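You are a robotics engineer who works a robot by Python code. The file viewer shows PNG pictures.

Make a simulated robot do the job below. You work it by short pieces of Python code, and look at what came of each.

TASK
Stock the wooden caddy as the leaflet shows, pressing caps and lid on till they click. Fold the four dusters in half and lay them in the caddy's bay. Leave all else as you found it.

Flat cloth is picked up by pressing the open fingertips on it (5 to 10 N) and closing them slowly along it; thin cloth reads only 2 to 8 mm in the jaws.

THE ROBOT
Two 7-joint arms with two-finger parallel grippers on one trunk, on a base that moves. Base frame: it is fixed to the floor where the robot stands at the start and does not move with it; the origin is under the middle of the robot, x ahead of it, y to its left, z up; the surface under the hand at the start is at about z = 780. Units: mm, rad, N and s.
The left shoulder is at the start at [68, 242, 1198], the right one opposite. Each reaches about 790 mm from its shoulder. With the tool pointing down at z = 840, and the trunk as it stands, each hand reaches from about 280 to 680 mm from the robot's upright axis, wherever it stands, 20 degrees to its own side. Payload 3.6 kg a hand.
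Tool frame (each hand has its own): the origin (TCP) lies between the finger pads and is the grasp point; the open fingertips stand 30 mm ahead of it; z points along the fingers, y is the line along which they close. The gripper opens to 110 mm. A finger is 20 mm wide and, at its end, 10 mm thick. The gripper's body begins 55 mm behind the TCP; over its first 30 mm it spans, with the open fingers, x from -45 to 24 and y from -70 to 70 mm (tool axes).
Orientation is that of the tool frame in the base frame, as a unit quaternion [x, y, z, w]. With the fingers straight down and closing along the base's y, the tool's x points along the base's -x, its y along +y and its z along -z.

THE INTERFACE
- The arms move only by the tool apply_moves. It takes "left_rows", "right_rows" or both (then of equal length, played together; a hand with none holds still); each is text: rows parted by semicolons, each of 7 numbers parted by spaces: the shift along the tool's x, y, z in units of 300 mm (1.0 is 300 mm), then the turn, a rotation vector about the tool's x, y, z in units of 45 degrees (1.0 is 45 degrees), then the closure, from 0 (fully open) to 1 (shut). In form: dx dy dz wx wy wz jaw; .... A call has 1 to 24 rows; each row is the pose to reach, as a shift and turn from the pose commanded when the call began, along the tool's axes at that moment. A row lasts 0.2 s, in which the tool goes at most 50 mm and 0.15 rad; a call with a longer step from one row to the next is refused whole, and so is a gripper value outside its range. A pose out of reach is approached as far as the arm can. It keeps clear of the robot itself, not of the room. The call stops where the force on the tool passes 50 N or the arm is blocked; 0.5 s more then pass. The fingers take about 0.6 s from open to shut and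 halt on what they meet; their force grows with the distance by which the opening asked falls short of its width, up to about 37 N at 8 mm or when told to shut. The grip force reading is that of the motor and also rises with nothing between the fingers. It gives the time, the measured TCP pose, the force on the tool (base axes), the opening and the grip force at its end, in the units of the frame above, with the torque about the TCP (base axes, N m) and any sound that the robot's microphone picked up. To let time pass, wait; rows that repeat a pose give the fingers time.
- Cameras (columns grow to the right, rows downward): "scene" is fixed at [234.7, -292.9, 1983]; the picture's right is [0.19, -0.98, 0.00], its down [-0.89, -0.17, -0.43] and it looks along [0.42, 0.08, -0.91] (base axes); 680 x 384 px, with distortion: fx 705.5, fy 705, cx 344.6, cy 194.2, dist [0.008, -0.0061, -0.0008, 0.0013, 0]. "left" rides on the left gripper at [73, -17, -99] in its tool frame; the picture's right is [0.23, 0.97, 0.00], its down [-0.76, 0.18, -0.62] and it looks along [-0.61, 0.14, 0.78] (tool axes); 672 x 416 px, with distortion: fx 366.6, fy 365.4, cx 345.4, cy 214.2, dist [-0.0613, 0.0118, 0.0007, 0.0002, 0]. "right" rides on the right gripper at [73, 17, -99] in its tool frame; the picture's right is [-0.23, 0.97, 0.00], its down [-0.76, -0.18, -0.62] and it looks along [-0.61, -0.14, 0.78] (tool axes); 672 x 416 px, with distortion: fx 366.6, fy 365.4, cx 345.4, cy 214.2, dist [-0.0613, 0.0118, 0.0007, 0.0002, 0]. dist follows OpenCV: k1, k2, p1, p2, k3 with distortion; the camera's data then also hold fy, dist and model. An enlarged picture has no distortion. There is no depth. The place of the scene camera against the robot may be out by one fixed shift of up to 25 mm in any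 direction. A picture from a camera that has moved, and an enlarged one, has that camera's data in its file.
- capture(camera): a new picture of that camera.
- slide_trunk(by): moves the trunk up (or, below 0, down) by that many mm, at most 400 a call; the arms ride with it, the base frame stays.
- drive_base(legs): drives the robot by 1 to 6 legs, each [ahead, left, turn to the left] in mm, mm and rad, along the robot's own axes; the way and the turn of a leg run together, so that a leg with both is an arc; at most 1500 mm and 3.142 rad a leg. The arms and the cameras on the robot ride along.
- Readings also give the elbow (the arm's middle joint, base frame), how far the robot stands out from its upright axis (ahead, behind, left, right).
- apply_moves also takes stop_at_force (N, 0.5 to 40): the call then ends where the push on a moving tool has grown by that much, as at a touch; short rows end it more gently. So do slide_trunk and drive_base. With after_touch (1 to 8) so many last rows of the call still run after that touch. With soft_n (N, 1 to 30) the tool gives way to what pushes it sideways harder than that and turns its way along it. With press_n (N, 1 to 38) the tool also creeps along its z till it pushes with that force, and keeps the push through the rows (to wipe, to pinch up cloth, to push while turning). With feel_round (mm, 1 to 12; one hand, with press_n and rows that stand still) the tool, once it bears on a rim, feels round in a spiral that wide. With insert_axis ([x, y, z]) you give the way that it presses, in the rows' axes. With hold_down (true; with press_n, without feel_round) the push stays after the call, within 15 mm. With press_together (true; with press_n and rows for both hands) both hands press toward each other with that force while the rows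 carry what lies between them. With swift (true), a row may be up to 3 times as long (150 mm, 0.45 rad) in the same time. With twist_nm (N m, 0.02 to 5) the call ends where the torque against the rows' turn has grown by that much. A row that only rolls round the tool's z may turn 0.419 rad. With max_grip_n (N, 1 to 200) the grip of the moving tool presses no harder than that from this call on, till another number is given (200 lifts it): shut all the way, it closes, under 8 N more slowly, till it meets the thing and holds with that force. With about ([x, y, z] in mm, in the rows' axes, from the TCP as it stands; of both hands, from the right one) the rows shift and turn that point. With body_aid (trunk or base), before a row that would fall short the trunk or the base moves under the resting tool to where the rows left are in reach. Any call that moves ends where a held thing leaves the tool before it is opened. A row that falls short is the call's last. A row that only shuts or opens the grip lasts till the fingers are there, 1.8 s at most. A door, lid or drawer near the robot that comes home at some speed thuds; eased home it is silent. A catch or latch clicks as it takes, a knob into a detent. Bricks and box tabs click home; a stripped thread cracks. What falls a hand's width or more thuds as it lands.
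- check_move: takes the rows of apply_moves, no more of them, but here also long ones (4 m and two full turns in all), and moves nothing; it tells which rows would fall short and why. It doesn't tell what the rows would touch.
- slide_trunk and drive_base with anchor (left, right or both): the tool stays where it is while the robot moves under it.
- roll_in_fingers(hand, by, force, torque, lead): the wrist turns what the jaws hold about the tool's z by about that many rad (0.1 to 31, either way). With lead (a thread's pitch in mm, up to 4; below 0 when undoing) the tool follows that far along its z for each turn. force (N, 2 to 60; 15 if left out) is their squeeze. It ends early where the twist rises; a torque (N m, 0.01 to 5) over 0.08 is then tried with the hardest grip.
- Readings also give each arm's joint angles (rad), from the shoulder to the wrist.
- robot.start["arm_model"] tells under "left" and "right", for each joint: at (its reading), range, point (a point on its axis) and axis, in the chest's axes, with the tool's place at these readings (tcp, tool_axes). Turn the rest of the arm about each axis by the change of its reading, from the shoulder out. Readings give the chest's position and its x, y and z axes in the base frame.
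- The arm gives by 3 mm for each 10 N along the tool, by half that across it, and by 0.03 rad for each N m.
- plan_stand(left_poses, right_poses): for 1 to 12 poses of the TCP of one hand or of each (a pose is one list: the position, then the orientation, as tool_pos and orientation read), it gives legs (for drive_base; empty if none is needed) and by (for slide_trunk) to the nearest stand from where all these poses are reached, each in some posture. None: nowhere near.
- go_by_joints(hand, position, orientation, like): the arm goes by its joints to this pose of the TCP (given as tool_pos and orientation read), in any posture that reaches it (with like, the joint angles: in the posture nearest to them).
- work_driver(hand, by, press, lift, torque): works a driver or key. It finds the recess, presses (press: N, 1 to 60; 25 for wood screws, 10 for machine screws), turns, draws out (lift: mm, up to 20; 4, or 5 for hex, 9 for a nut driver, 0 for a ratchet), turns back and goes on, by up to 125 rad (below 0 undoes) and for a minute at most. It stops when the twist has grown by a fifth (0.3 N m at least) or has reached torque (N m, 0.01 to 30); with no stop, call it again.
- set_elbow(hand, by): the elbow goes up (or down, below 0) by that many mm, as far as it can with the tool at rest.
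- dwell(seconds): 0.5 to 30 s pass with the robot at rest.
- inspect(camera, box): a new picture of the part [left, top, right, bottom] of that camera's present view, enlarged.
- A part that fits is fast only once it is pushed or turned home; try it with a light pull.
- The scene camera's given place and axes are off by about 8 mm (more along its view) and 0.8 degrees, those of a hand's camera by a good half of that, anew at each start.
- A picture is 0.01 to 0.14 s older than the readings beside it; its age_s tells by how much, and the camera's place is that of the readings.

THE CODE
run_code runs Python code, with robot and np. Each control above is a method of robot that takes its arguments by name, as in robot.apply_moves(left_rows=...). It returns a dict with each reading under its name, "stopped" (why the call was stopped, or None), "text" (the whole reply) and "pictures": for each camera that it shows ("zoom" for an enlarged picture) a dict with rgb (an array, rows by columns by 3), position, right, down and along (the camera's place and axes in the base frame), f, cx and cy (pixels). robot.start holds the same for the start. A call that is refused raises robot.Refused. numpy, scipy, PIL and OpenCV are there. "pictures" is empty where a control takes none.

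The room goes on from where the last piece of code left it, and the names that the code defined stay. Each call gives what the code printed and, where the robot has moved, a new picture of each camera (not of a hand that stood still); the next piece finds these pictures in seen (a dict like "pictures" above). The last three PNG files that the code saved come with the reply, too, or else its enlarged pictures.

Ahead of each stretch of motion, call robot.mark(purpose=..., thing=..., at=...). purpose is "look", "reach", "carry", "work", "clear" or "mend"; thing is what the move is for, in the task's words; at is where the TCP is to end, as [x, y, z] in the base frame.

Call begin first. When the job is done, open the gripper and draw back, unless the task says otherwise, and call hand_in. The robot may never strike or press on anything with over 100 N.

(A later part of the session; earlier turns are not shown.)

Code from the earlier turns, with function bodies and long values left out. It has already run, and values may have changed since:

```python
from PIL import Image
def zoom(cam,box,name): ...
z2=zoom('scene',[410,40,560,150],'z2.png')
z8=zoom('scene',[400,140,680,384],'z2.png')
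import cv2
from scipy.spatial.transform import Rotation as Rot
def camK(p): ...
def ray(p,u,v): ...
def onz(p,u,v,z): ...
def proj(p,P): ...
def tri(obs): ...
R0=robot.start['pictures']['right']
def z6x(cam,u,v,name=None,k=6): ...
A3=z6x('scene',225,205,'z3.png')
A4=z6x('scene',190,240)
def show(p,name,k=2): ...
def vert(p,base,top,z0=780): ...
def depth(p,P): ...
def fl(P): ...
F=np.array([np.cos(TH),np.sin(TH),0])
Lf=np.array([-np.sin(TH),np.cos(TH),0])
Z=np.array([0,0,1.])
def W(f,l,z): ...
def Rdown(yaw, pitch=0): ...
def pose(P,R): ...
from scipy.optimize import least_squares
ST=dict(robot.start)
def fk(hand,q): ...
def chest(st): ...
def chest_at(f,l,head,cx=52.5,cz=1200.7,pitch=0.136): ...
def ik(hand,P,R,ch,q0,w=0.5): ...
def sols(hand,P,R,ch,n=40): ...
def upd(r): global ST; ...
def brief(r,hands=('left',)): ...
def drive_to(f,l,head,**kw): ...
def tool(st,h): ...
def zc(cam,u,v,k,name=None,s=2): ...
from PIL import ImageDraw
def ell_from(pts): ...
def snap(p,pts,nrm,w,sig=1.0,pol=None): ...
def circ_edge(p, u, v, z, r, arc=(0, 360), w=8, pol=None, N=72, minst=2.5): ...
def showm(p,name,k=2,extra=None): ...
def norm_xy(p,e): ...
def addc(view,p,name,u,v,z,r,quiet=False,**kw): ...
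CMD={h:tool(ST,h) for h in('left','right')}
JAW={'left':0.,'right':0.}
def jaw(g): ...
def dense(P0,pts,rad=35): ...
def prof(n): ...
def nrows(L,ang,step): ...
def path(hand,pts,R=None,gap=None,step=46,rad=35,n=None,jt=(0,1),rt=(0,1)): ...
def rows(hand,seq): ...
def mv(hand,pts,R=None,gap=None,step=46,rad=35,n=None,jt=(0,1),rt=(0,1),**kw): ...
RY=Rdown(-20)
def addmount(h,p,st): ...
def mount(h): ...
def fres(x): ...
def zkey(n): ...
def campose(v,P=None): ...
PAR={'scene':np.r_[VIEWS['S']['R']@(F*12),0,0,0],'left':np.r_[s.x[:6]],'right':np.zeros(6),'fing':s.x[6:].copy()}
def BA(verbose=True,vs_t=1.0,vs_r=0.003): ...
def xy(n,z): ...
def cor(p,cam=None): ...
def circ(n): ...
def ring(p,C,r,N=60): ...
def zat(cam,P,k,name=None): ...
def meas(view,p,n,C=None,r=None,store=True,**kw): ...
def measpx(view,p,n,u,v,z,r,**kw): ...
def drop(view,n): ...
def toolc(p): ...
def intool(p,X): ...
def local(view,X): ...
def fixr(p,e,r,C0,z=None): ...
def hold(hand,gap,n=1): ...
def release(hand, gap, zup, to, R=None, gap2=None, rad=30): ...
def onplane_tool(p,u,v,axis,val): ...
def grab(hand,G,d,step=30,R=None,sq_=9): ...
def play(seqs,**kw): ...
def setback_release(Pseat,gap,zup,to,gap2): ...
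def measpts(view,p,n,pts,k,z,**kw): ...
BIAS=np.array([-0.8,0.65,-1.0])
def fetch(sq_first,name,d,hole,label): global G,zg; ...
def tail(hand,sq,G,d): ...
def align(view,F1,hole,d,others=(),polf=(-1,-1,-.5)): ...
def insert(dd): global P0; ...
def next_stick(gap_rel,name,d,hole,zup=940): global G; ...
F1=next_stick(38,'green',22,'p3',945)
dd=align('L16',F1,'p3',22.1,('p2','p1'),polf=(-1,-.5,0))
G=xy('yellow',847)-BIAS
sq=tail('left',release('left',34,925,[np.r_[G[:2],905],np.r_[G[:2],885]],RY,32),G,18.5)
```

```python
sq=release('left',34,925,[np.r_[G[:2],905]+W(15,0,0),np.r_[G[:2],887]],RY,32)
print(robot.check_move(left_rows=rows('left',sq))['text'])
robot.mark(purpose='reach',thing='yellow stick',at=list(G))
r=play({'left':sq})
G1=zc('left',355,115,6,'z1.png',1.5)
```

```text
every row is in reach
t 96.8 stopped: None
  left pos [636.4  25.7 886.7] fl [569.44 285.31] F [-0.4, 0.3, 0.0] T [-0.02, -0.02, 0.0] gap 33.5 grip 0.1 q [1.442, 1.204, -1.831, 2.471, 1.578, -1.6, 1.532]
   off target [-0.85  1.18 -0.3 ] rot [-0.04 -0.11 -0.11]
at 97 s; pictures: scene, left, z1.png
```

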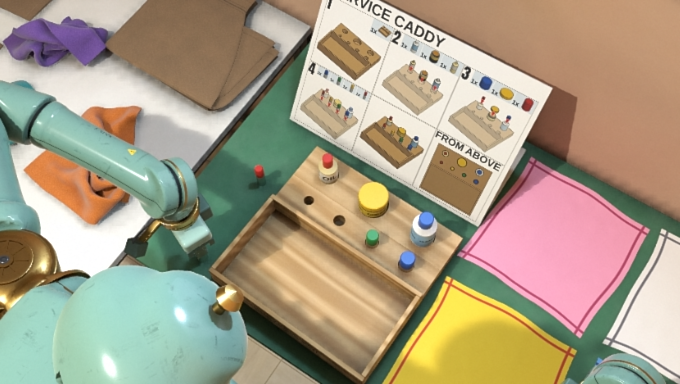

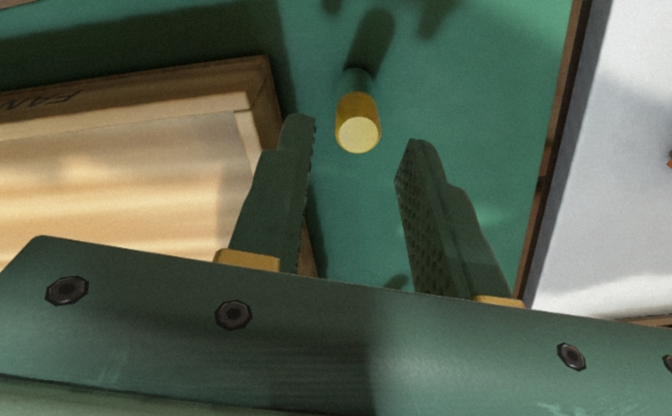

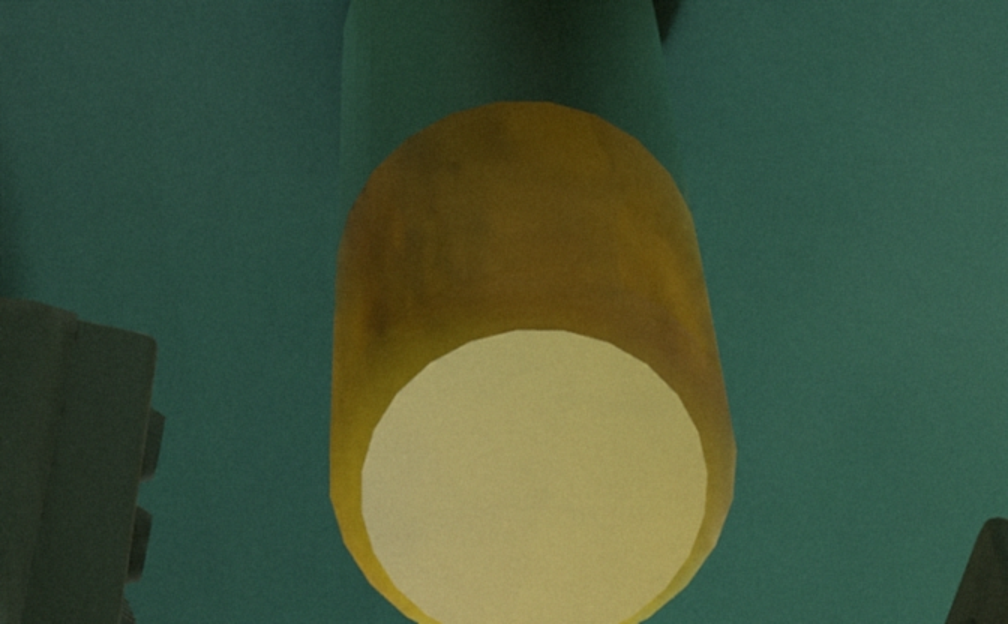

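```python
addmount('left',seen['left'],ST)
Cy,_=measpts('L17',G1,'yellow.t',[(535,330),(707,480),(362,490),(420,375)],1.5,845.5,w=3,arc=(160,380),pol=(-1,-1,-2))
print(intool(G1,Cy))
bias=np.array(ST['left_tool_pos'])-CMD['left'][0]
G=np.r_[Cy[:2]-bias[:2],847.5]
r=play({'left':grab('left',G,18.8,step=20,sq_=10)})
zg=ST['left_tool_pos'][2]
if not r['stopped'] and 16<r['left_finger_gap']<21:
    T_=xy('p2',0)-BIAS
    sq=path('left',[np.r_[G[:2],885],W(625,278,925),np.r_[T_[:2],932],np.r_[T_[:2],896]],rad=22)
    t=robot.check_move(left_rows=rows('left',sq))['text'];print(t)
    if t.startswith('every'):
        robot.mark(purpose='carry',thing='yellow stick',at=list(np.r_[T_[:2],857]))
        r=play({'left':sq});F1=zc('left',356,100,4.5,'z1.png',1.2)
```

```text
L17 yellow.t 45 fl [568.5 286.1] z 845.5 d 15.83 rms 0.34
[ 1.04  0.48 41.2 ]
t 98.3 stopped: None
  left pos [636.2  26.4 846.8] fl [568.97 285.87] F [0.0, 0.2, 0.2] T [-0.01, 0.01, 0.01] gap 18.4 grip 33.9 q [1.335, 1.164, -1.857, 2.391, 1.433, -1.517, 1.504]
   off target [-0.52  0.78 -0.7 ] rot [ 0.11 -0.04 -0.11]
every row is in reach
t 100.8 stopped: None
  left pos [ 737.6 -204.5  895.8] fl [756.41 117.15] F [-0.2, 0.2, -1.2] T [-0.01, 0.0, 0.0] gap 18.4 grip 34.4 q [1.527, 0.464, -1.681, 1.616, 1.904, -1.663, 1.4]
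   off target [-0.16  0.63 -0.2 ] rot [-0.06  0.15 -0.22]
at 101 s; pictures: scene, left, z1.png
```

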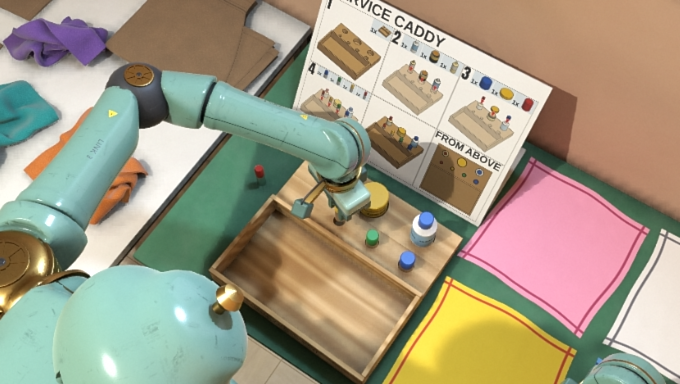

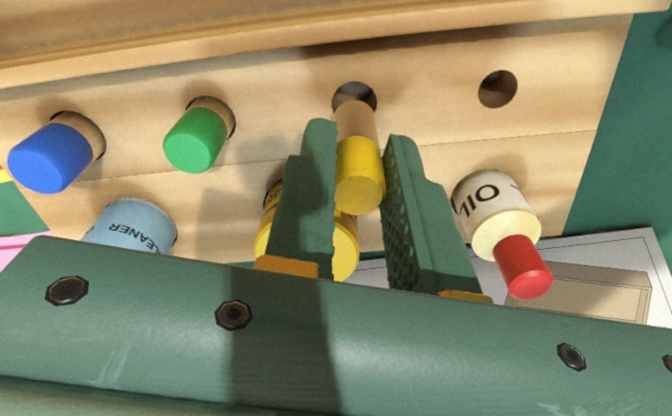

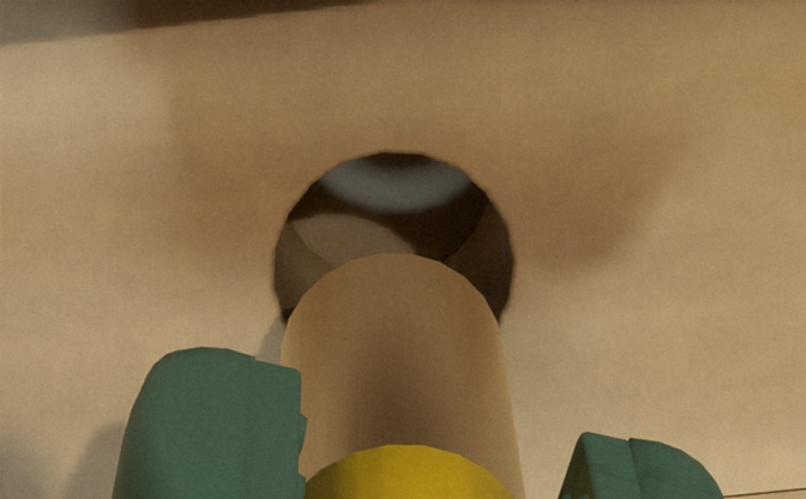

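```python
addmount('left',seen['left'],ST)
dd=align('L18',F1,'p2',19.0,('p1',),polf=(-1,-.5,0))
if np.linalg.norm(dd)<3: r=insert(dd)
```

```text
L18 p1 72 fl [756.68 185.17] z 821.3 d 18.59 rms 0.61
L18 p2 34 fl [755.49 117.31] z 821.3 d 21.6 rms 0.67
x foot 25 fl [757.27 116.58] z 836.1 d 18.87 rms 0.28
hole [755.26 117.35] 821.724149370312 foot [757.34 116.56] 836.1062387575026 [-1.21 -0.29 59.6 ]
corr [-2.09  0.79]
t 103.2 stopped: stopped in row 5 (left hand): the force on the tool changed by as much as was asked; the commanded pose now lies on the row's line, as far along as the tool got
  left pos [ 735.4 -203.3  858. ] fl [753.91 117.34] F [-0.1, 0.0, -1.0] T [0.01, 0.02, 0.0] gap 18.4 grip 35.0 q [1.449, 0.449, -1.693, 1.571, 1.813, -1.602, 1.363]
   off target [-0.79  0.26  3.5 ] rot [ 0.09  0.21 -0.11]
at 103 s; pictures: scene, left, z1.png
```

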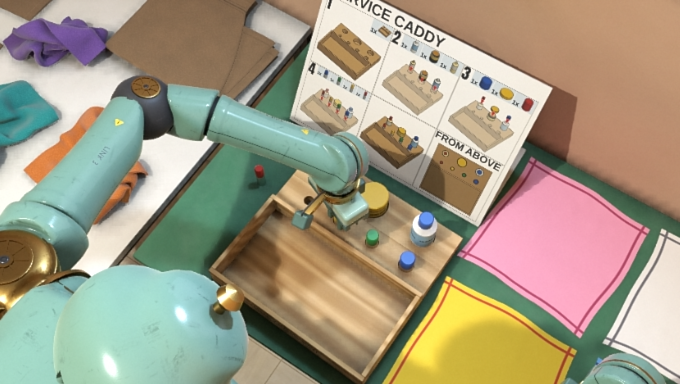

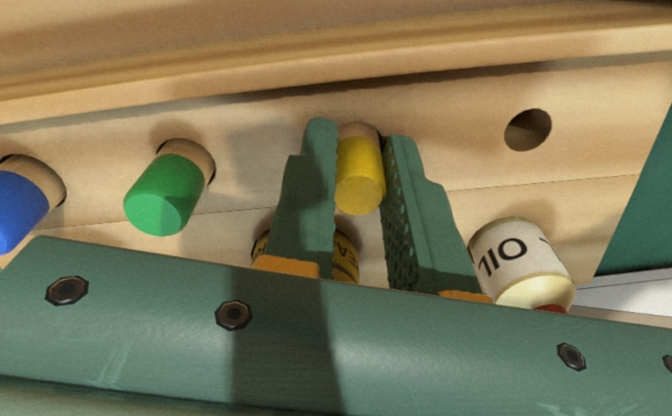

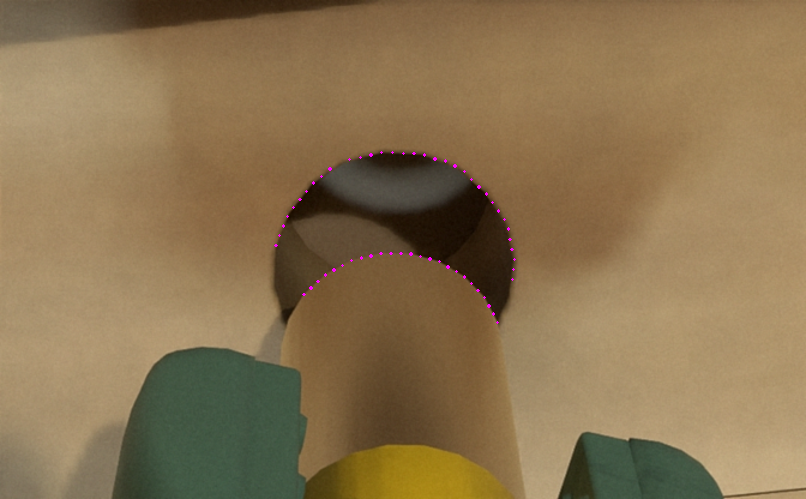

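```python
G=xy('red',847)-BIAS+W(0.5,0,0)
sq=tail('left',release('left',31,915,[np.r_[G[:2],915],np.r_[G[:2],885]],RY,31),G,16.2)
robot.mark(purpose='reach',thing='red stick',at=list(G))
r=play({'left':sq});zg=ST['left_tool_pos'][2]
if not r['stopped'] and 13<r['left_finger_gap']<18:
    T_=xy('p1',0)-BIAS+W(-1,0.3,0)
    robot.mark(purpose='carry',thing='red stick',at=list(np.r_[T_[:2],857]))
    r=mv('left',[np.r_[G[:2],922],np.r_[T_[:2],918],np.r_[T_[:2],896]],rad=22);F1=zc('left',356,100,4.5,'z1.png',1.2)
```

```text
t 106.8 stopped: None
  left pos [801.7 -44.6 847.8] fl [749.03 289.26] F [-0.3, 0.2, 0.2] T [-0.04, 0.02, 0.0] gap 15.1 grip 31.4 q [1.384, 0.904, -1.651, 1.735, 1.752, -1.524, 1.047]
   off target [-1.36  0.6  -0.2 ] rot [ 0.06 -0.15 -0.26]
t 108.4 stopped: None
  left pos [ 765.  -142.9  895.5] fl [756.03 184.57] F [-0.4, 0.4, -0.8] T [-0.04, -0.03, 0.0] gap 15.1 grip 31.8 q [1.506, 0.656, -1.656, 1.716, 1.887, -1.667, 1.309]
   off target [-0.84  0.32 -0.5 ] rot [ 0.09  0.21 -0.22]
at 108 s; pictures: scene, left, z1.png
```

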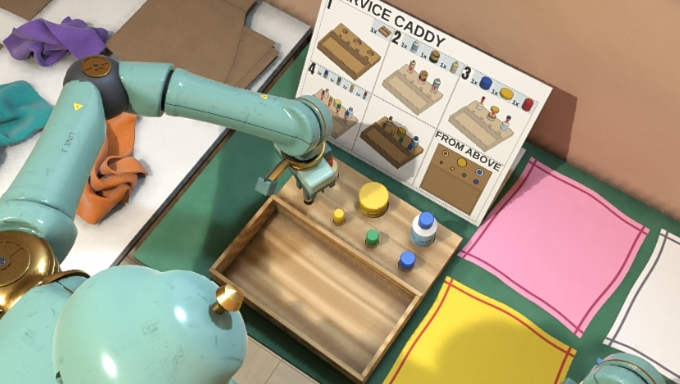

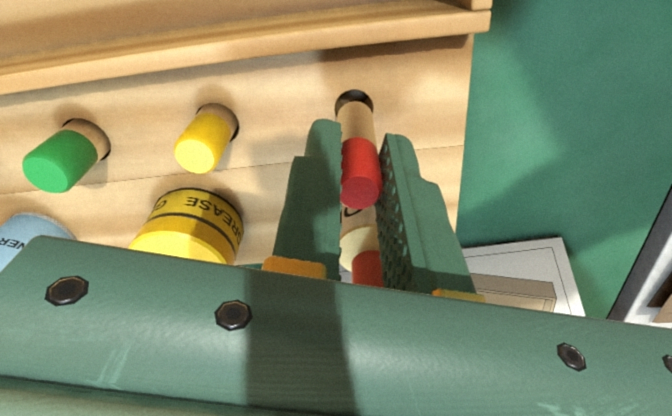

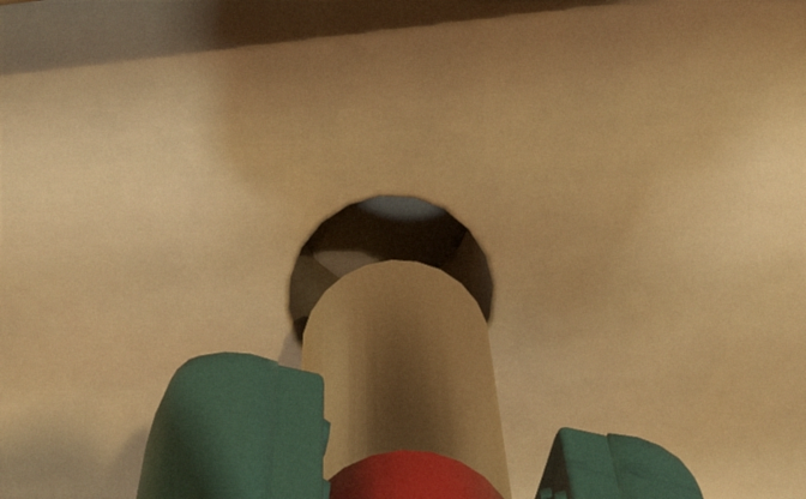

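```python
addmount('left',seen['left'],ST)
dd=align('L19',F1,'p1',16.2,(),polf=(-1,-.5,0))
if np.linalg.norm(dd)<3: r=insert(dd)
```

```text
L19 p1 35 fl [757.16 184.24] z 821.2 d 18.49 rms 0.63
x foot 26 fl [756.36 184.39] z 835.0 d 15.96 rms 0.16
hole [757.27 184.23] 821.0193454894967 foot [756.5  184.34] 835.0359126110428 [-0.74 -0.03 60.6 ]
corr [ 0.77 -0.11]
t 110.9 stopped: stopped in row 5 (left hand): the force on the tool changed by as much as was asked; the commanded pose now lies on the row's line, as far along as the tool got
  left pos [ 766.6 -143.4  858.2] fl [757.69 184.77] F [0.2, 0.5, -1.2] T [-0.05, 0.04, 0.01] gap 15.1 grip 31.5 q [1.426, 0.632, -1.662, 1.655, 1.796, -1.599, 1.258]
   off target [0.11 0.24 3.7 ] rot [-0.06  0.15 -0.22]
at 111 s; pictures: scene, left, z1.png
```

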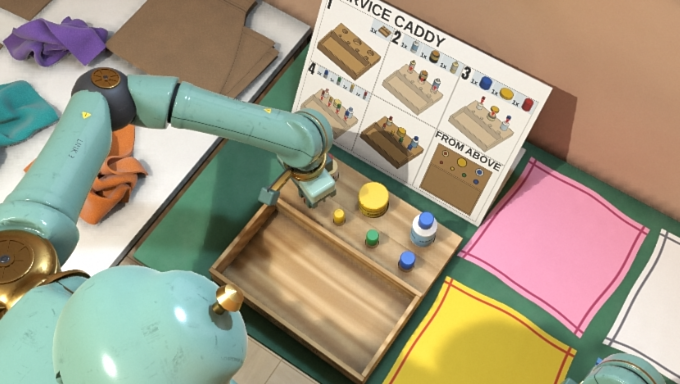

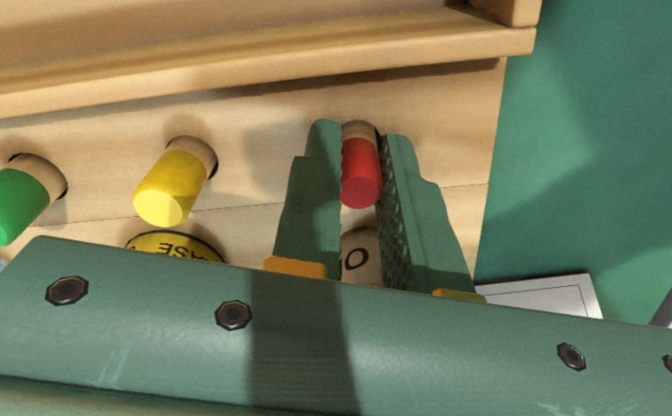

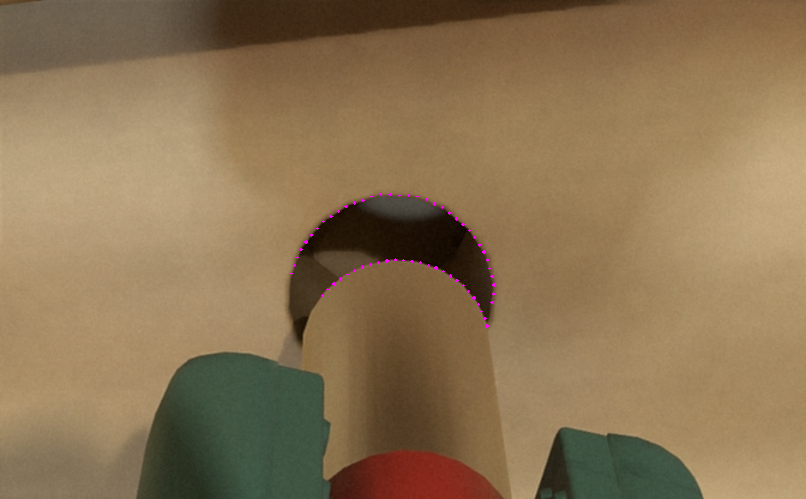

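```python
K1=zc('scene',410,330,3.3,'z1.png',2)
K2=zc('scene',560,245,2.2,'z2.png',2)
Rn=robot.capture(camera='right')['pictures']['right'];Rn['cam']='right';addmount('right',Rn,ST)
Q2=zc('right',200,200,6);Q3=zc('right',505,135,6)
Image.fromarray(np.hstack([Q2['rgb'],Q3['rgb']])).save('z3.png')
```

```text
at 111 s; pictures: z1.png, z2.png, z3.png
```

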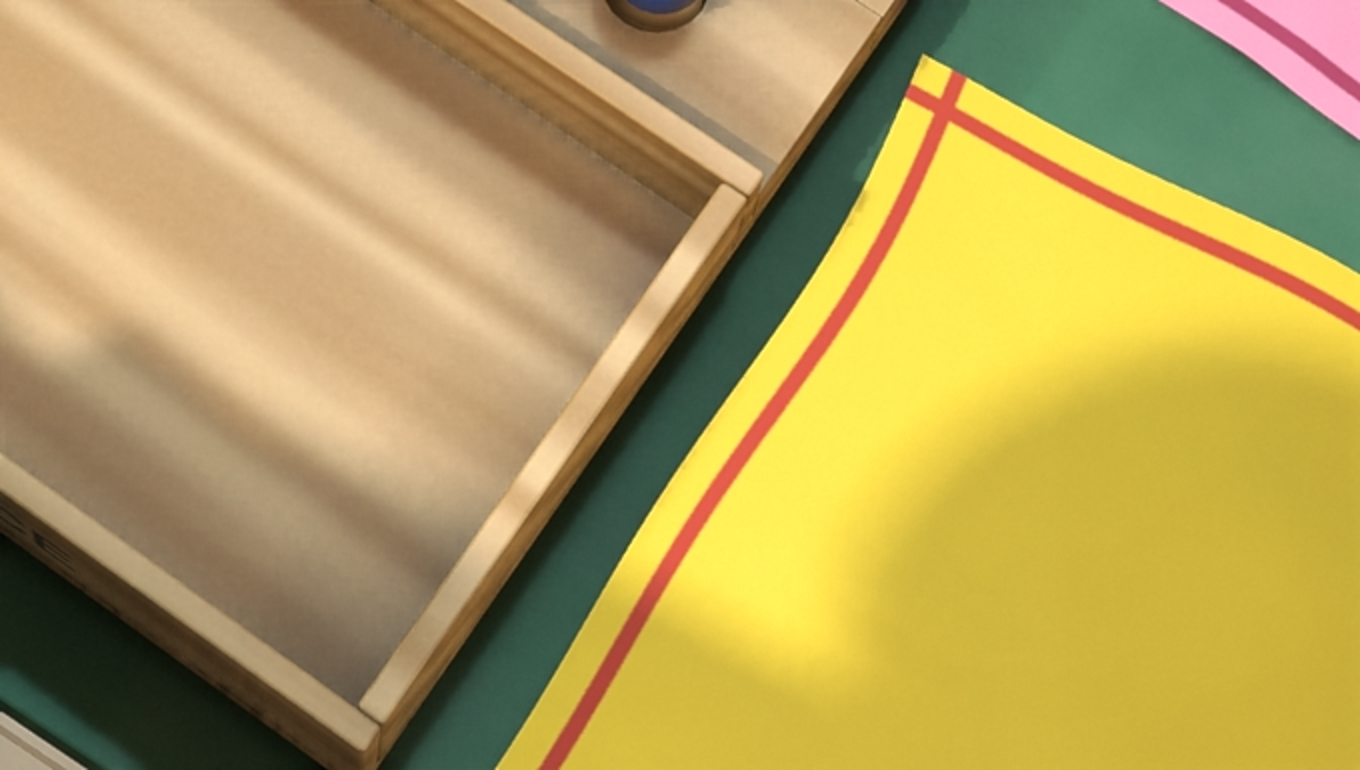

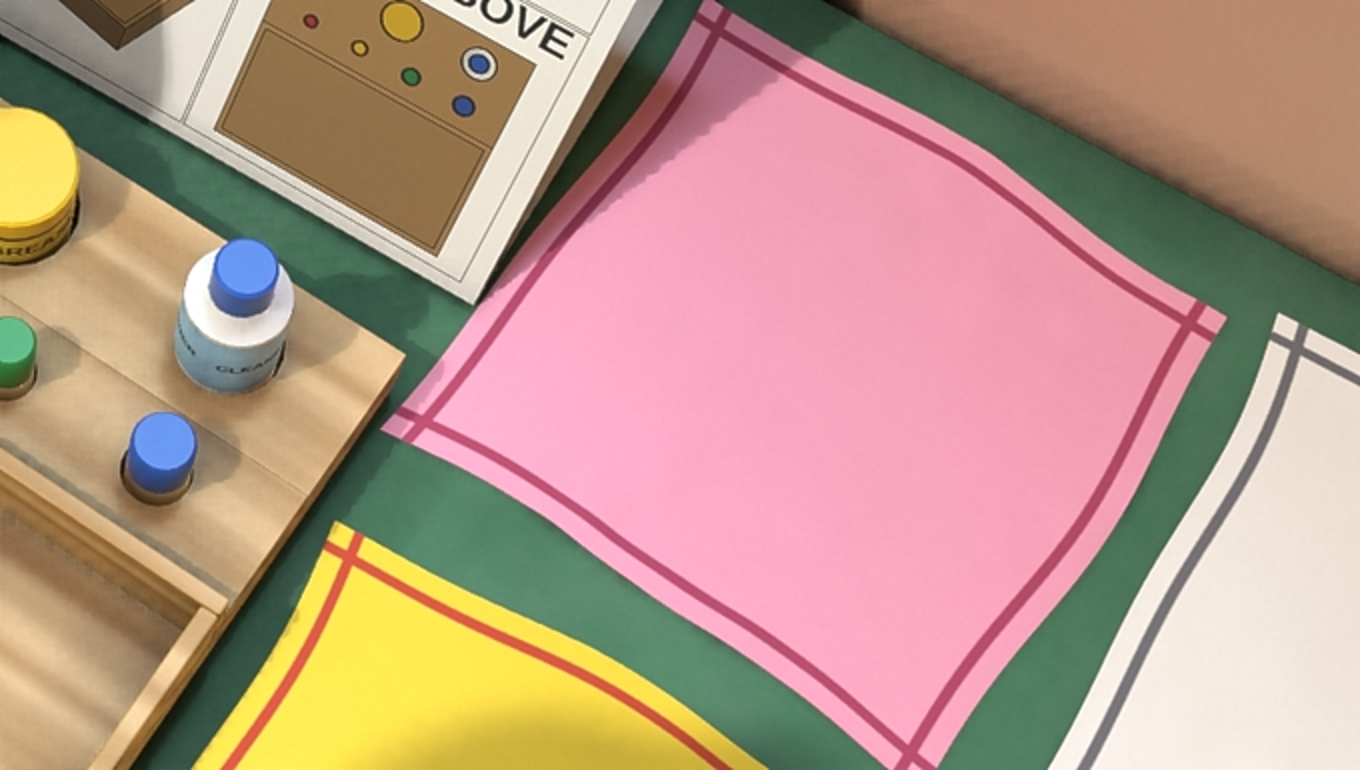

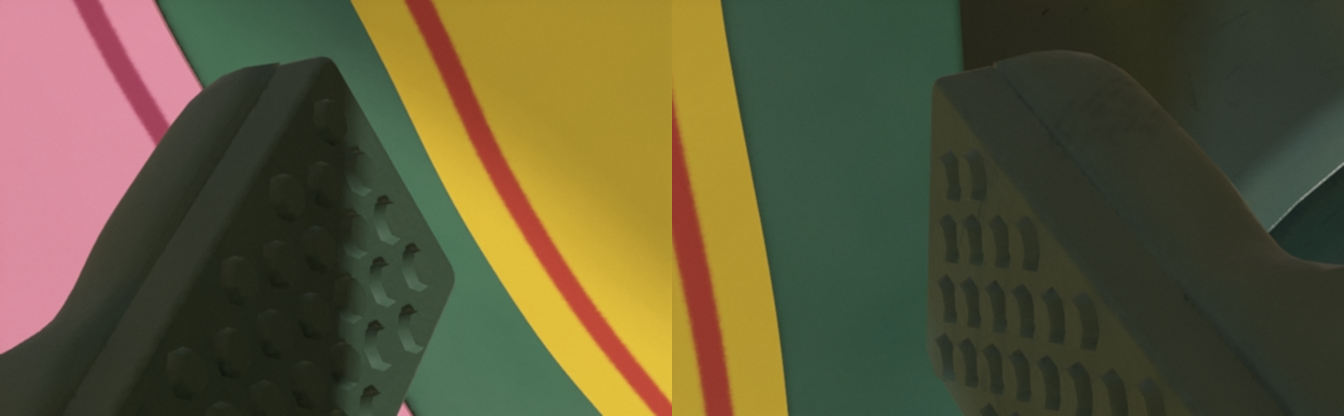

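```python
tmr,Rmr=mount('right');FR=[(110.2,sx,sy,norm_xy(p,[[u,v]])[0],p['f']) for p,sx,sy,u,v in ((Q2,1,-1,330,55),(Q2,-1,-1,456,277),(Q3,1,1,261,77),(Q3,-1,1,256,350))]
def fresR(x):
    Rc=(Rmr*Rot.from_rotvec(x[3:6]));c=tmr+Rmr.apply(x[:3]);o=[]
    for g,sx,sy,xy_,f in FR:
        q=Rc.inv().apply(np.array([sx*PAR['fing'][1],sy*(g/2+PAR['fing'][0]),30])-c);o+=list((q[:2]/q[2]-xy_)*f/1.5)
    return np.r_[o,x[:3]/8,x[3:6]/0.008]
sR=least_squares(fresR,np.zeros(6));PAR['right']=sR.x;print(sR.x[:3],np.degrees(sR.x[3:]),sR.fun)
ZT=787.0
def flz(p,u,v,z,k=1,cam=None): return fl(onz(cor(p,cam),u/k,v/k,z)).round(1)
print('bay inner top: BR',flz(K1,722,186,837,2),'FR',flz(K1,360,705,837,2),'BL',flz(A3,1258,315,837,2),'FL',flz(A4,985,733,837,2))
print('outer: BR',flz(K1,763,177,837,2),'FR',flz(K1,365,755,837,2))
c_,r_=ray(cor(A3),1283/2,437/2);B_=onz(cor(A3),1258/2,315/2,837);t=((B_[:2]-c_[:2])@r_[:2])/(r_[:2]@r_[:2]);print('floor',c_+t*r_)
print('pink',[flz(K2,u,v,ZT+1,2) for u,v in ((381,430),(708,-8),(1226,318),(928,785))],[flz(z8,u,v,ZT+1,1,'scene') for u,v in ((310,181),(426,27),(612,141),(504,311))])
print('yellow scene',flz(K1,923,55,ZT+1,2),flz(z8,497,333,ZT+1,1,'scene'))
print('yellow right',[flz(Rn,u,v,ZT+1) for u,v in ((287,285),(168,109),(452,12),(485,241))])
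print('blue right',flz(Rn,134,78,ZT+1),'scene',flz(z8,532,344,ZT+1,1,'scene'),'white',flz(Rn,113,94,ZT+1),flz(z8,538,320,ZT+1,1,'scene'),flz(z8,630,140,ZT+1,1,'scene'),'pink',flz(Rn,153,123,ZT+1),flz(Rn,255,295,ZT+1))
print('wall',flz(K2,860,15,ZT,2),flz(K2,1359,283,ZT,2),'leaflet BR',flz(K2,474,303,ZT,2),'edge',flz(Rn,490,5,ZT),flz(Rn,508,290,ZT),flz(K1,0,712,ZT,2))
print('R0',[flz(R0,u,v,ZT+1,1,'right') for u,v in ((51,9),(432,64),(362,298),(30,20),(95,275))])
for z in (1000,1050,1080,1100): print('leaflet top right',z,flz(z2,575,168,z,1,'scene'))
```

```text
[-0.93 -4.32  6.55] [-0.3   0.24  0.12] [-0.62 -0.58  1.1   0.59  0.46 -1.3  -0.9   1.46 -0.12 -0.54  0.82 -0.66
  0.53  0.26]
bay inner top: BR [710.9 -71.8] FR [551.3 -69. ] BL [717.5 233.1] FL [556.7 234.9]
outer: BR [718.8 -79.1] FR [542.2 -76.6]
floor [749.65 -82.5  792.81]
pink [array([831.2, -87.5]), array([1085.6, -100.9]), array([1071.1, -349.3]), array([ 825.4, -335.9])] [array([832.3, -87.5]), array([1082.7, -101.6]), array([1071.8, -349. ]), array([ 822.4, -335.7])]
yellow scene [787.4 -92.2] [ 796.7 -340.3]
yellow right [array([786.9, -98.7]), array([ 793.8, -346.6]), array([ 547.6, -348. ]), array([ 541.9, -100.3])]
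blue right [ 805.4 -379.4] scene [ 807.2 -376.2] white [ 831.6 -373.8] [ 834.3 -370.2] [1084.7 -365.5] pink [ 814.5 -339.5] [834.8 -92.7]
wall [1113.4 -160.3] [1117.5 -388.3] leaflet BR [901.6 -90.5] edge [ 519.3 -344.5] [518.3   0.7] [507.    9.5]
R0 [array([ 549.2, -341.1]), array([539.3, -97.9]), array([789.5, -89. ]), array([ 558.1, -356.5]), array([ 806.5, -370.2])]
leaflet top right 1000 [1087.1  -82.1]
leaflet top right 1050 [1049.6  -86.9]
leaflet top right 1080 [1027.2  -89.8]
leaflet top right 1100 [1012.2  -91.8]
at 111 s; pictures: none, as the robot has not moved
```

```python
def Rh(hand,rot=0,lean=0):
    # closing along table-forward, camera outward; lean>0 tips the hand's back toward the robot
    base=Rdown((-90 if hand=='left' else 90)+rot)
    ax=Rot.from_euler('z',np.radians(rot)).apply(Lf)
    return Rot.from_rotvec(-ax*np.radians(lean))*base
print(Rh('left',0,25).apply([0,0,1])@F,Rh('left').apply([1,0,0])@Lf,Rh('right').apply([1,0,0])@Lf)
seedq={'left':[1.5,0.6,-1.7,1.8,1.9,-1.6,0.2],'right':[1.5,0.6,-1.7,1.8,1.9,-1.6,0.2]}
def scan(stand,tests,half=100):
    ch=chest_at(*stand);print('stand',stand)
    for n,(f,l,z,lean) in tests.items():
        o=[]
        for h,sg in (('left',1),('right',-1)):
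            q,e,el=ik(h,W(f,l+sg*half,z),Rh(h,0,lean),ch,seedq[h]);o.append('%s e=%.0f %s'%(h[0],e,q.round(1)))
        print('  ',n,*o)
T={'ypinch':(669,-217,819,0),'yup':(669,-217,985,0),'bayup':(690,82,985,0),'baylow':(595,82,835,25)}
for st in ((240,-68,0),(220,-68,0),(259,47.6,-4.5),(240,0,-8)): scan(st,T)
```

```text
0.4226182617406995 1.0 -1.0
stand (240, -68, 0)
   ypinch l e=0 [ 1.3  0.  -1.7  1.4  1.7 -1.6  0.3] r e=0 [ 1.3  0.9 -1.7  1.9  1.6 -1.5 -0.1]
   yup l e=0 [ 1.8  0.1 -1.7  1.6  2.1 -1.7  0.5] r e=0 [ 1.7  1.  -1.7  2.1  2.1 -1.8  0.1]
   bayup l e=0 [ 1.7  1.  -1.6  2.   2.1 -1.8  0. ] r e=0 [ 1.7  0.1 -1.6  1.5  2.1 -1.9  0.5]
   baylow l e=0 [ 1.1  1.1 -1.8  2.4  0.8 -1.5  0.4] r e=0 [ 1.2  0.  -1.8  1.9  1.3 -2.   1. ]
stand (220, -68, 0)
   ypinch l e=0 [ 1.3  0.  -1.7  1.3  1.7 -1.6  0.3] r e=0 [ 1.3  0.9 -1.7  1.8  1.7 -1.5 -0.2]
   yup l e=0 [ 1.7  0.1 -1.6  1.5  2.1 -1.9  0.5] r e=0 [ 1.7  1.  -1.6  2.   2.1 -1.8  0. ]
   bayup l e=0 [ 1.7  0.9 -1.6  1.9  2.1 -1.8 -0. ] r e=0 [ 1.7  0.  -1.6  1.4  2.1 -1.8  0.4]
   baylow l e=0 [ 1.2  1.1 -1.8  2.3  0.9 -1.4  0.3] r e=0 [ 1.2  0.1 -1.7  1.8  1.2 -2.   0.9]
stand (259, 47.6, -4.5)
   ypinch l e=0 [ 1.3 -0.2 -1.6  1.1  1.7 -1.7  0.4] r e=0 [ 1.3  1.1 -1.7  1.8  1.7 -1.4 -0.5]
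   yup l e=0 [ 1.7 -0.2 -1.6  1.3  2.2 -1.8  0.6] r e=0 [ 1.8  1.2 -1.7  2.   2.1 -1.8 -0.3]
   bayup l e=0 [ 1.7  0.8 -1.6  2.1  2.1 -1.8  0.4] r e=0 [ 1.7  0.3 -1.6  1.8  2.1 -1.8  0.4]
   baylow l e=0 [ 1.1  0.8 -1.8  2.4  1.  -1.9  0.9] r e=0 [ 1.3  0.3 -1.9  2.2  1.2 -1.9  1. ]
stand (240, 0, -8)
   ypinch l e=0 [ 1.3  0.  -1.7  1.3  1.7 -1.6  0.4] r e=0 [ 1.3  0.8 -1.7  1.7  1.7 -1.5 -0.4]
   yup l e=0 [ 1.7  0.  -1.7  1.5  2.2 -1.8  0.6] r e=0 [ 1.7  0.9 -1.6  1.9  2.1 -1.8 -0.2]
   bayup l e=0 [ 1.7  1.  -1.7  2.1  2.1 -1.8  0.2] r e=0 [ 1.7  0.1 -1.7  1.5  2.1 -1.8  0.3]
   baylow l e=0 [ 1.1  1.  -1.8  2.4  0.9 -1.7  0.7] r e=0 [ 1.1  0.2 -1.7  2.   1.2 -2.   0.8]
at 111 s; pictures: none, as the robot has not moved
```

```python
HANDS=('left','right')
def both(pts,R=None,gap=None,step=46,rad=35,jt=(0,1),rt=(0,1),n=None):
    R=R or {h:None for h in HANDS}
    n=n or max(len(path(h,pts[h],R[h],gap,step,rad,None,jt,rt)) for h in HANDS)
    return {h:path(h,pts[h],R[h],gap,step,rad,n,jt,rt) for h in HANDS}
def chk(sq):
    t=robot.check_move(**{h+'_rows':rows(h,s) for h,s in sq.items()})['text'];print(len(next(iter(sq.values()))),'rows:',t);return t.startswith('every')
CMD['right']=tool(ST,'right');JAW['right']=0.
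rot=1.8
tgt={'left':W(665,-120,885),'right':W(672,-320,885)}
pre={'left':hold('left',30),'right':hold('right',110.2)};JAW['left']=jaw(30)
sq=both({'left':[np.r_[CMD['left'][0][:2],930],tgt['left']+[0,0,40],tgt['left']],'right':[tgt['right']]},{h:Rh(h,rot) for h in HANDS},62,rad=30,jt=(.2,.8),rt=(.12,1))
sq={h:pre[h]+sq[h] for h in HANDS}
if chk(sq):
    robot.mark(purpose='reach',thing='yellow duster',at=list(W(665,-120,819)))
    r=play(sq)
```

```text
13 rows: every row is in reach
t 114.5 stopped: None
  left pos [ 555.6 -382.8  884.6] fl [ 663.9  -120.25] F [-0.2, 0.2, -0.3] T [-0.04, -0.01, 0.01] gap 61.2 grip 0.1 q [1.407, -0.227, -1.625, 1.201, 1.847, -1.778, 0.539]
  right pos [ 480.7 -568.1  884.9] fl [ 671.89 -319.95] F [-0.2, -0.1, -0.1] T [0.02, -0.03, 0.01] gap 62.6 grip 0.1 q [1.286, 1.129, -1.449, 1.883, 1.815, -1.653, -0.407]
   off target [-1.1   0.23 -0.4 ] rot [-0.13  0.19  0.23]
   off target [-0.08  0.09 -0.1 ] rot [-0.1  -0.06 -0.34]
at 115 s; pictures: scene, right, left
```

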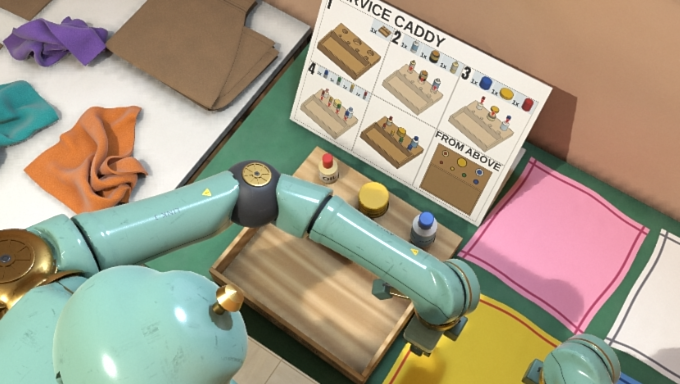

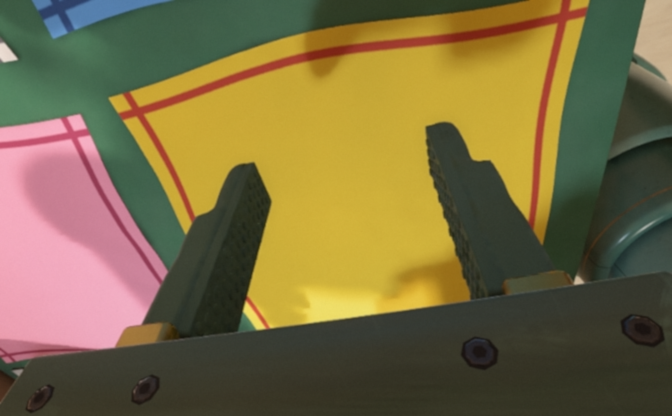

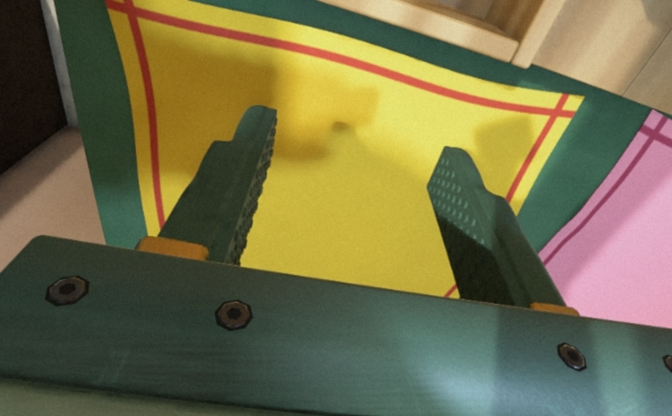

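```python
def topdown(p,cam,z,fr,lr,k=2):
    q=cor(p,cam);fs=np.arange(fr[1],fr[0],-1/k);ls=np.arange(lr[1],lr[0],-1/k)
    FF,LL=np.meshgrid(fs,ls,indexing='ij');X=FF[...,None]*F+LL[...,None]*Lf+z*Z
    K,d,R,c=camK(q);Q=(X-c)@R.T;x=Q[...,0]/Q[...,2];y=Q[...,1]/Q[...,2];r2=x*x+y*y
    s=1+d[0]*r2+d[1]*r2*r2;u=K[0,0]*(x*s+2*d[2]*x*y+d[3]*(r2+2*x*x))+K[0,2];v=K[1,1]*(y*s+d[2]*(r2+2*y*y)+2*d[3]*x*y)+K[1,2]
    u[(Q[...,2]<=0)|(r2>2.2)]=-9
    return cv2.remap(p['rgb'],u.astype(np.float32),v.astype(np.float32),cv2.INTER_CUBIC)
def grid(img,fr,lr,k=2,step=50,pts=()):
    im=Image.fromarray(img);d=ImageDraw.Draw(im)
    for f in range(int(np.ceil(fr[0]/step))*step,int(fr[1]),step):
        for l in range(int(np.ceil(lr[0]/step))*step,int(lr[1]),step):
            x,y=(lr[1]-l)*k,(fr[1]-f)*k;d.line([x-3,y,x+3,y],fill=(0,0,0));d.line([x,y-3,x,y+3],fill=(0,0,0))
        d.text((1,(fr[1]-f)*k-5),str(f),fill=(255,255,255))
    for l in range(int(np.ceil(lr[0]/step))*step,int(lr[1]),step): d.text(((lr[1]-l)*k-10,1),str(l),fill=(255,255,255))
    for f,l in pts:
        x,y=(lr[1]-l)*k,(fr[1]-f)*k;d.ellipse([x-3,y-3,x+3,y+3],outline=(255,0,255))
    return np.array(im)
def views(fr,lr,z=788,k=2,name='z1.png',pts=(),cams=('left','right')):
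    ims={h:topdown(seen[h],h,z,fr,lr,k) for h in cams}
    Image.fromarray(np.hstack([grid(ims[h],fr,lr,k,pts=pts) for h in cams])).save(name);return ims
def span(img,fr,lr,k,l,mask):
    j=int(round((lr[1]-l)*k));m=mask(img[:,j].astype(int));i=np.where(m)[0];return (fr[1]-i.max()/k,fr[1]-i.min()/k) if len(i) else None
addmount('left',seen['left'],ST);addmount('right',seen['right'],ST)
fr,lr=(510,830),(-380,-60)
ims=views(fr,lr,pts=[fl(ST[h+'_tool_pos']) for h in HANDS])
ym=lambda c:(c[:,0]>130)&(c[:,0]-c[:,2]>70)&(c[:,1]-c[:,2]>50)
for h,ls in (('left',(-105,-120,-140,-160,-180)),('right',(-335,-320,-300,-280,-260))):
    for l in ls:
        s_=span(ims[h],fr,lr,2,l,ym);print(h,l,s_,np.mean(s_))
print('panel foot',[flz(seen['left'],u,v,0,1,'left') for u,v in ((68,127),(0,175),(78,128))])
```

```text
left -105 (np.float64(555.5), np.float64(787.0)) 671.25
left -120 (np.float64(543.0), np.float64(788.0)) 665.5
left -140 (np.float64(547.0), np.float64(789.5)) 668.25
left -160 (np.float64(549.0), np.float64(792.5)) 670.75
left -180 (np.float64(549.5), np.float64(733.0)) 641.25
right -335 (np.float64(552.0), np.float64(792.5)) 672.25
right -320 (np.float64(554.0), np.float64(794.5)) 674.25
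right -300 (np.float64(555.5), np.float64(794.5)) 675.0
right -280 (np.float64(555.5), np.float64(796.0)) 675.75
right -260 (np.float64(555.0), np.float64(798.5)) 676.75
panel foot [array([ -27. , -707.6]), array([-289.8, -948.8]), array([   2.4, -703.8])]
at 115 s; pictures: z1.png
```

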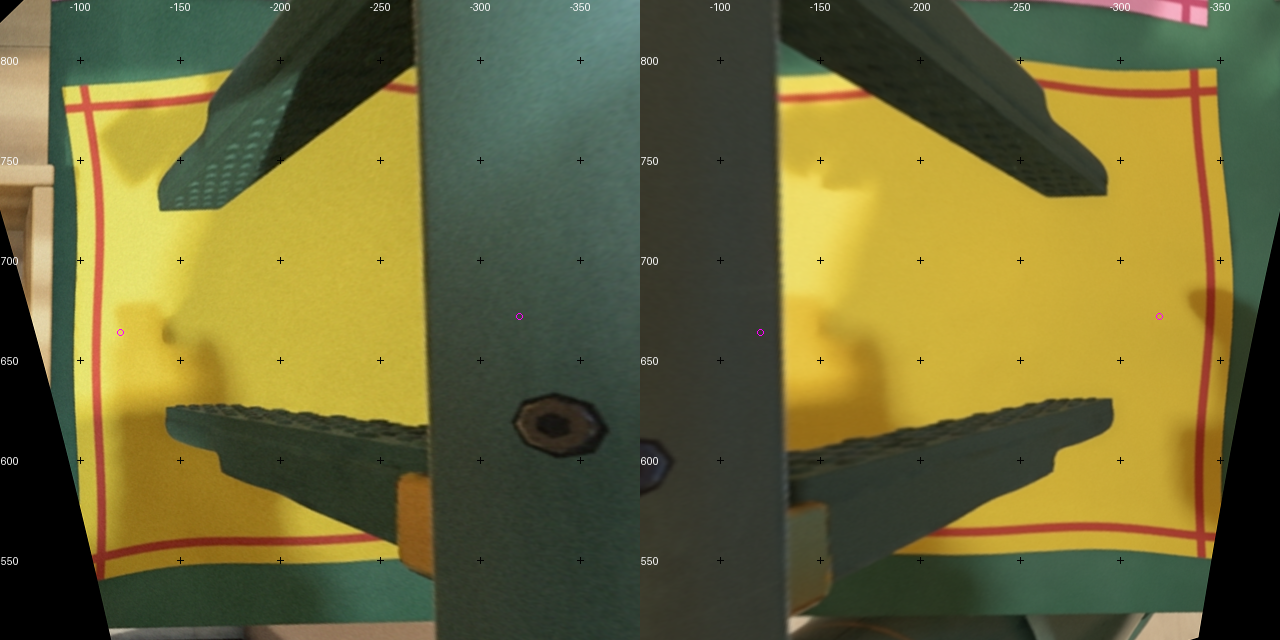

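```python
def pinch(tg,rot,g0=62,press=7,z=822.5):
    sq=both({h:[np.r_[tg[h][:2],z]] for h in HANDS},{h:Rh(h,rot) for h in HANDS},g0,step=35)
    r=play(sq,quiet=True)
    if r['stopped']: brief(r,HANDS);return r
    gaps=[g0]*4+list(np.linspace(g0,0,8)[1:])+[0]
    sq={h:[(CMD[h][0],CMD[h][1],jaw(g)) for g in gaps] for h in HANDS}
    keep={h:CMD[h] for h in HANDS}
    r=play(sq,press_n=press)
    return r
robot.mark(purpose='work',thing='yellow duster',at=list(W(666,-120,818)))
tg={'left':W(666.8,-120,0),'right':W(674.5,-330,0)}
r=pinch(tg,2.0)
print(r['text'][-500:])
```

```text
t 124.1 stopped: None
  left pos [ 556.1 -383.6  814.8] fl [ 664.69 -120.77] F [-1.7, 1.1, 7.9] T [0.01, 0.02, 0.01] gap 2.2 grip 28.8 q [1.262, -0.271, -1.667, 1.031, 1.682, -1.649, 0.394]
  right pos [ 479.6 -577.3  811.9] fl [ 674.68 -328.79] F [0.8, 0.0, 7.7] T [0.01, 0.01, 0.05] gap 2.2 grip 18.2 q [1.131, 1.063, -1.454, 1.731, 1.641, -1.459, -0.546]
   off target [-2.24  0.17 -7.7 ] rot [-0.06  0.1  -0.13]
   off target [  0.66   1.03 -10.6 ] rot [-0.25 -0.45 -0.13]
right_joint angles: [1.131, 1.063, -1.454, 1.731, 1.641, -1.459, -0.546]
right_elbow: [208.9, -607.0, 1104.9]
left joints allow a turn about the tool's z of: [3.316, -2.618]
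right joints allow a turn about the tool's z of: [3.491, -2.443]
trunk travel left (down, up): [-314.0, 449.0]
robot x, y, heading: [255.5, -63.1, -0.502]
stands out: [500.0, 330.0, 310.0, 570.0]
chest position: [299.0, -85.3, 1201.2]
chest axes: [[0.8703, -0.474, -0.1342], [0.4783, 0.8782, -0.0003], [0.118, -0.064, 0.9909]]
at 124 s; pictures: scene, right, left
```

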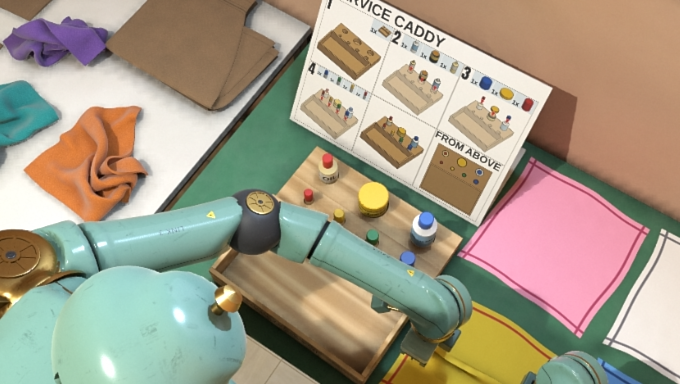

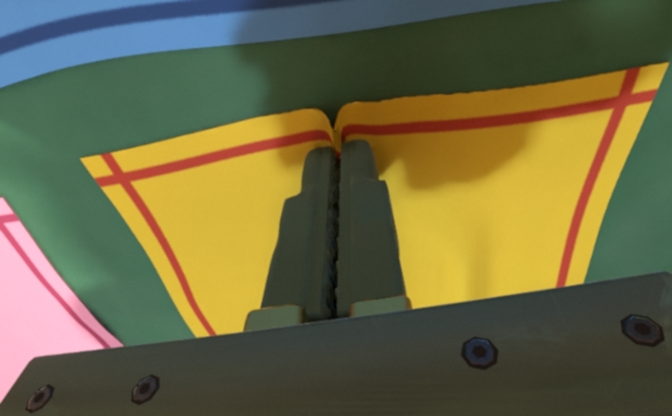

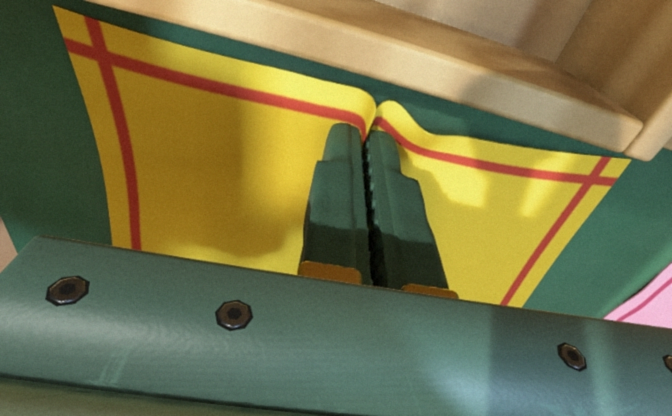

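```python
fr,lr=(540,800),(-380,-60)
imL=topdown(seen['left'],'left',787,fr,lr);imR=topdown(seen['right'],'right',785,fr,lr)
Image.fromarray(np.hstack([grid(i,fr,lr,pts=[fl(ST[h+'_tool_pos']) for h in HANDS]) for i in (imL,imR)])).save('z1.png')
for im,ls in ((imL,(-110,-120,-135)),(imR,(-340,-330,-315))):
    for l in ls:
        s_=span(im,fr,lr,2,l,ym);print(l,s_,np.mean(s_))
zc('left',370,130,4,'z2.png',1.3);zc('right',338,140,4,'z3.png',1.3);
```

```text
-110 (np.float64(564.5), np.float64(771.0)) 667.75
-120 (np.float64(566.0), np.float64(771.5)) 668.75
-135 (np.float64(568.0), np.float64(772.5)) 670.25
-340 (np.float64(571.0), np.float64(772.0)) 671.5
-330 (np.float64(566.5), np.float64(773.0)) 669.75
-315 (np.float64(568.5), np.float64(773.5)) 671.0
at 124 s; pictures: z1.png, z2.png, z3.png
```

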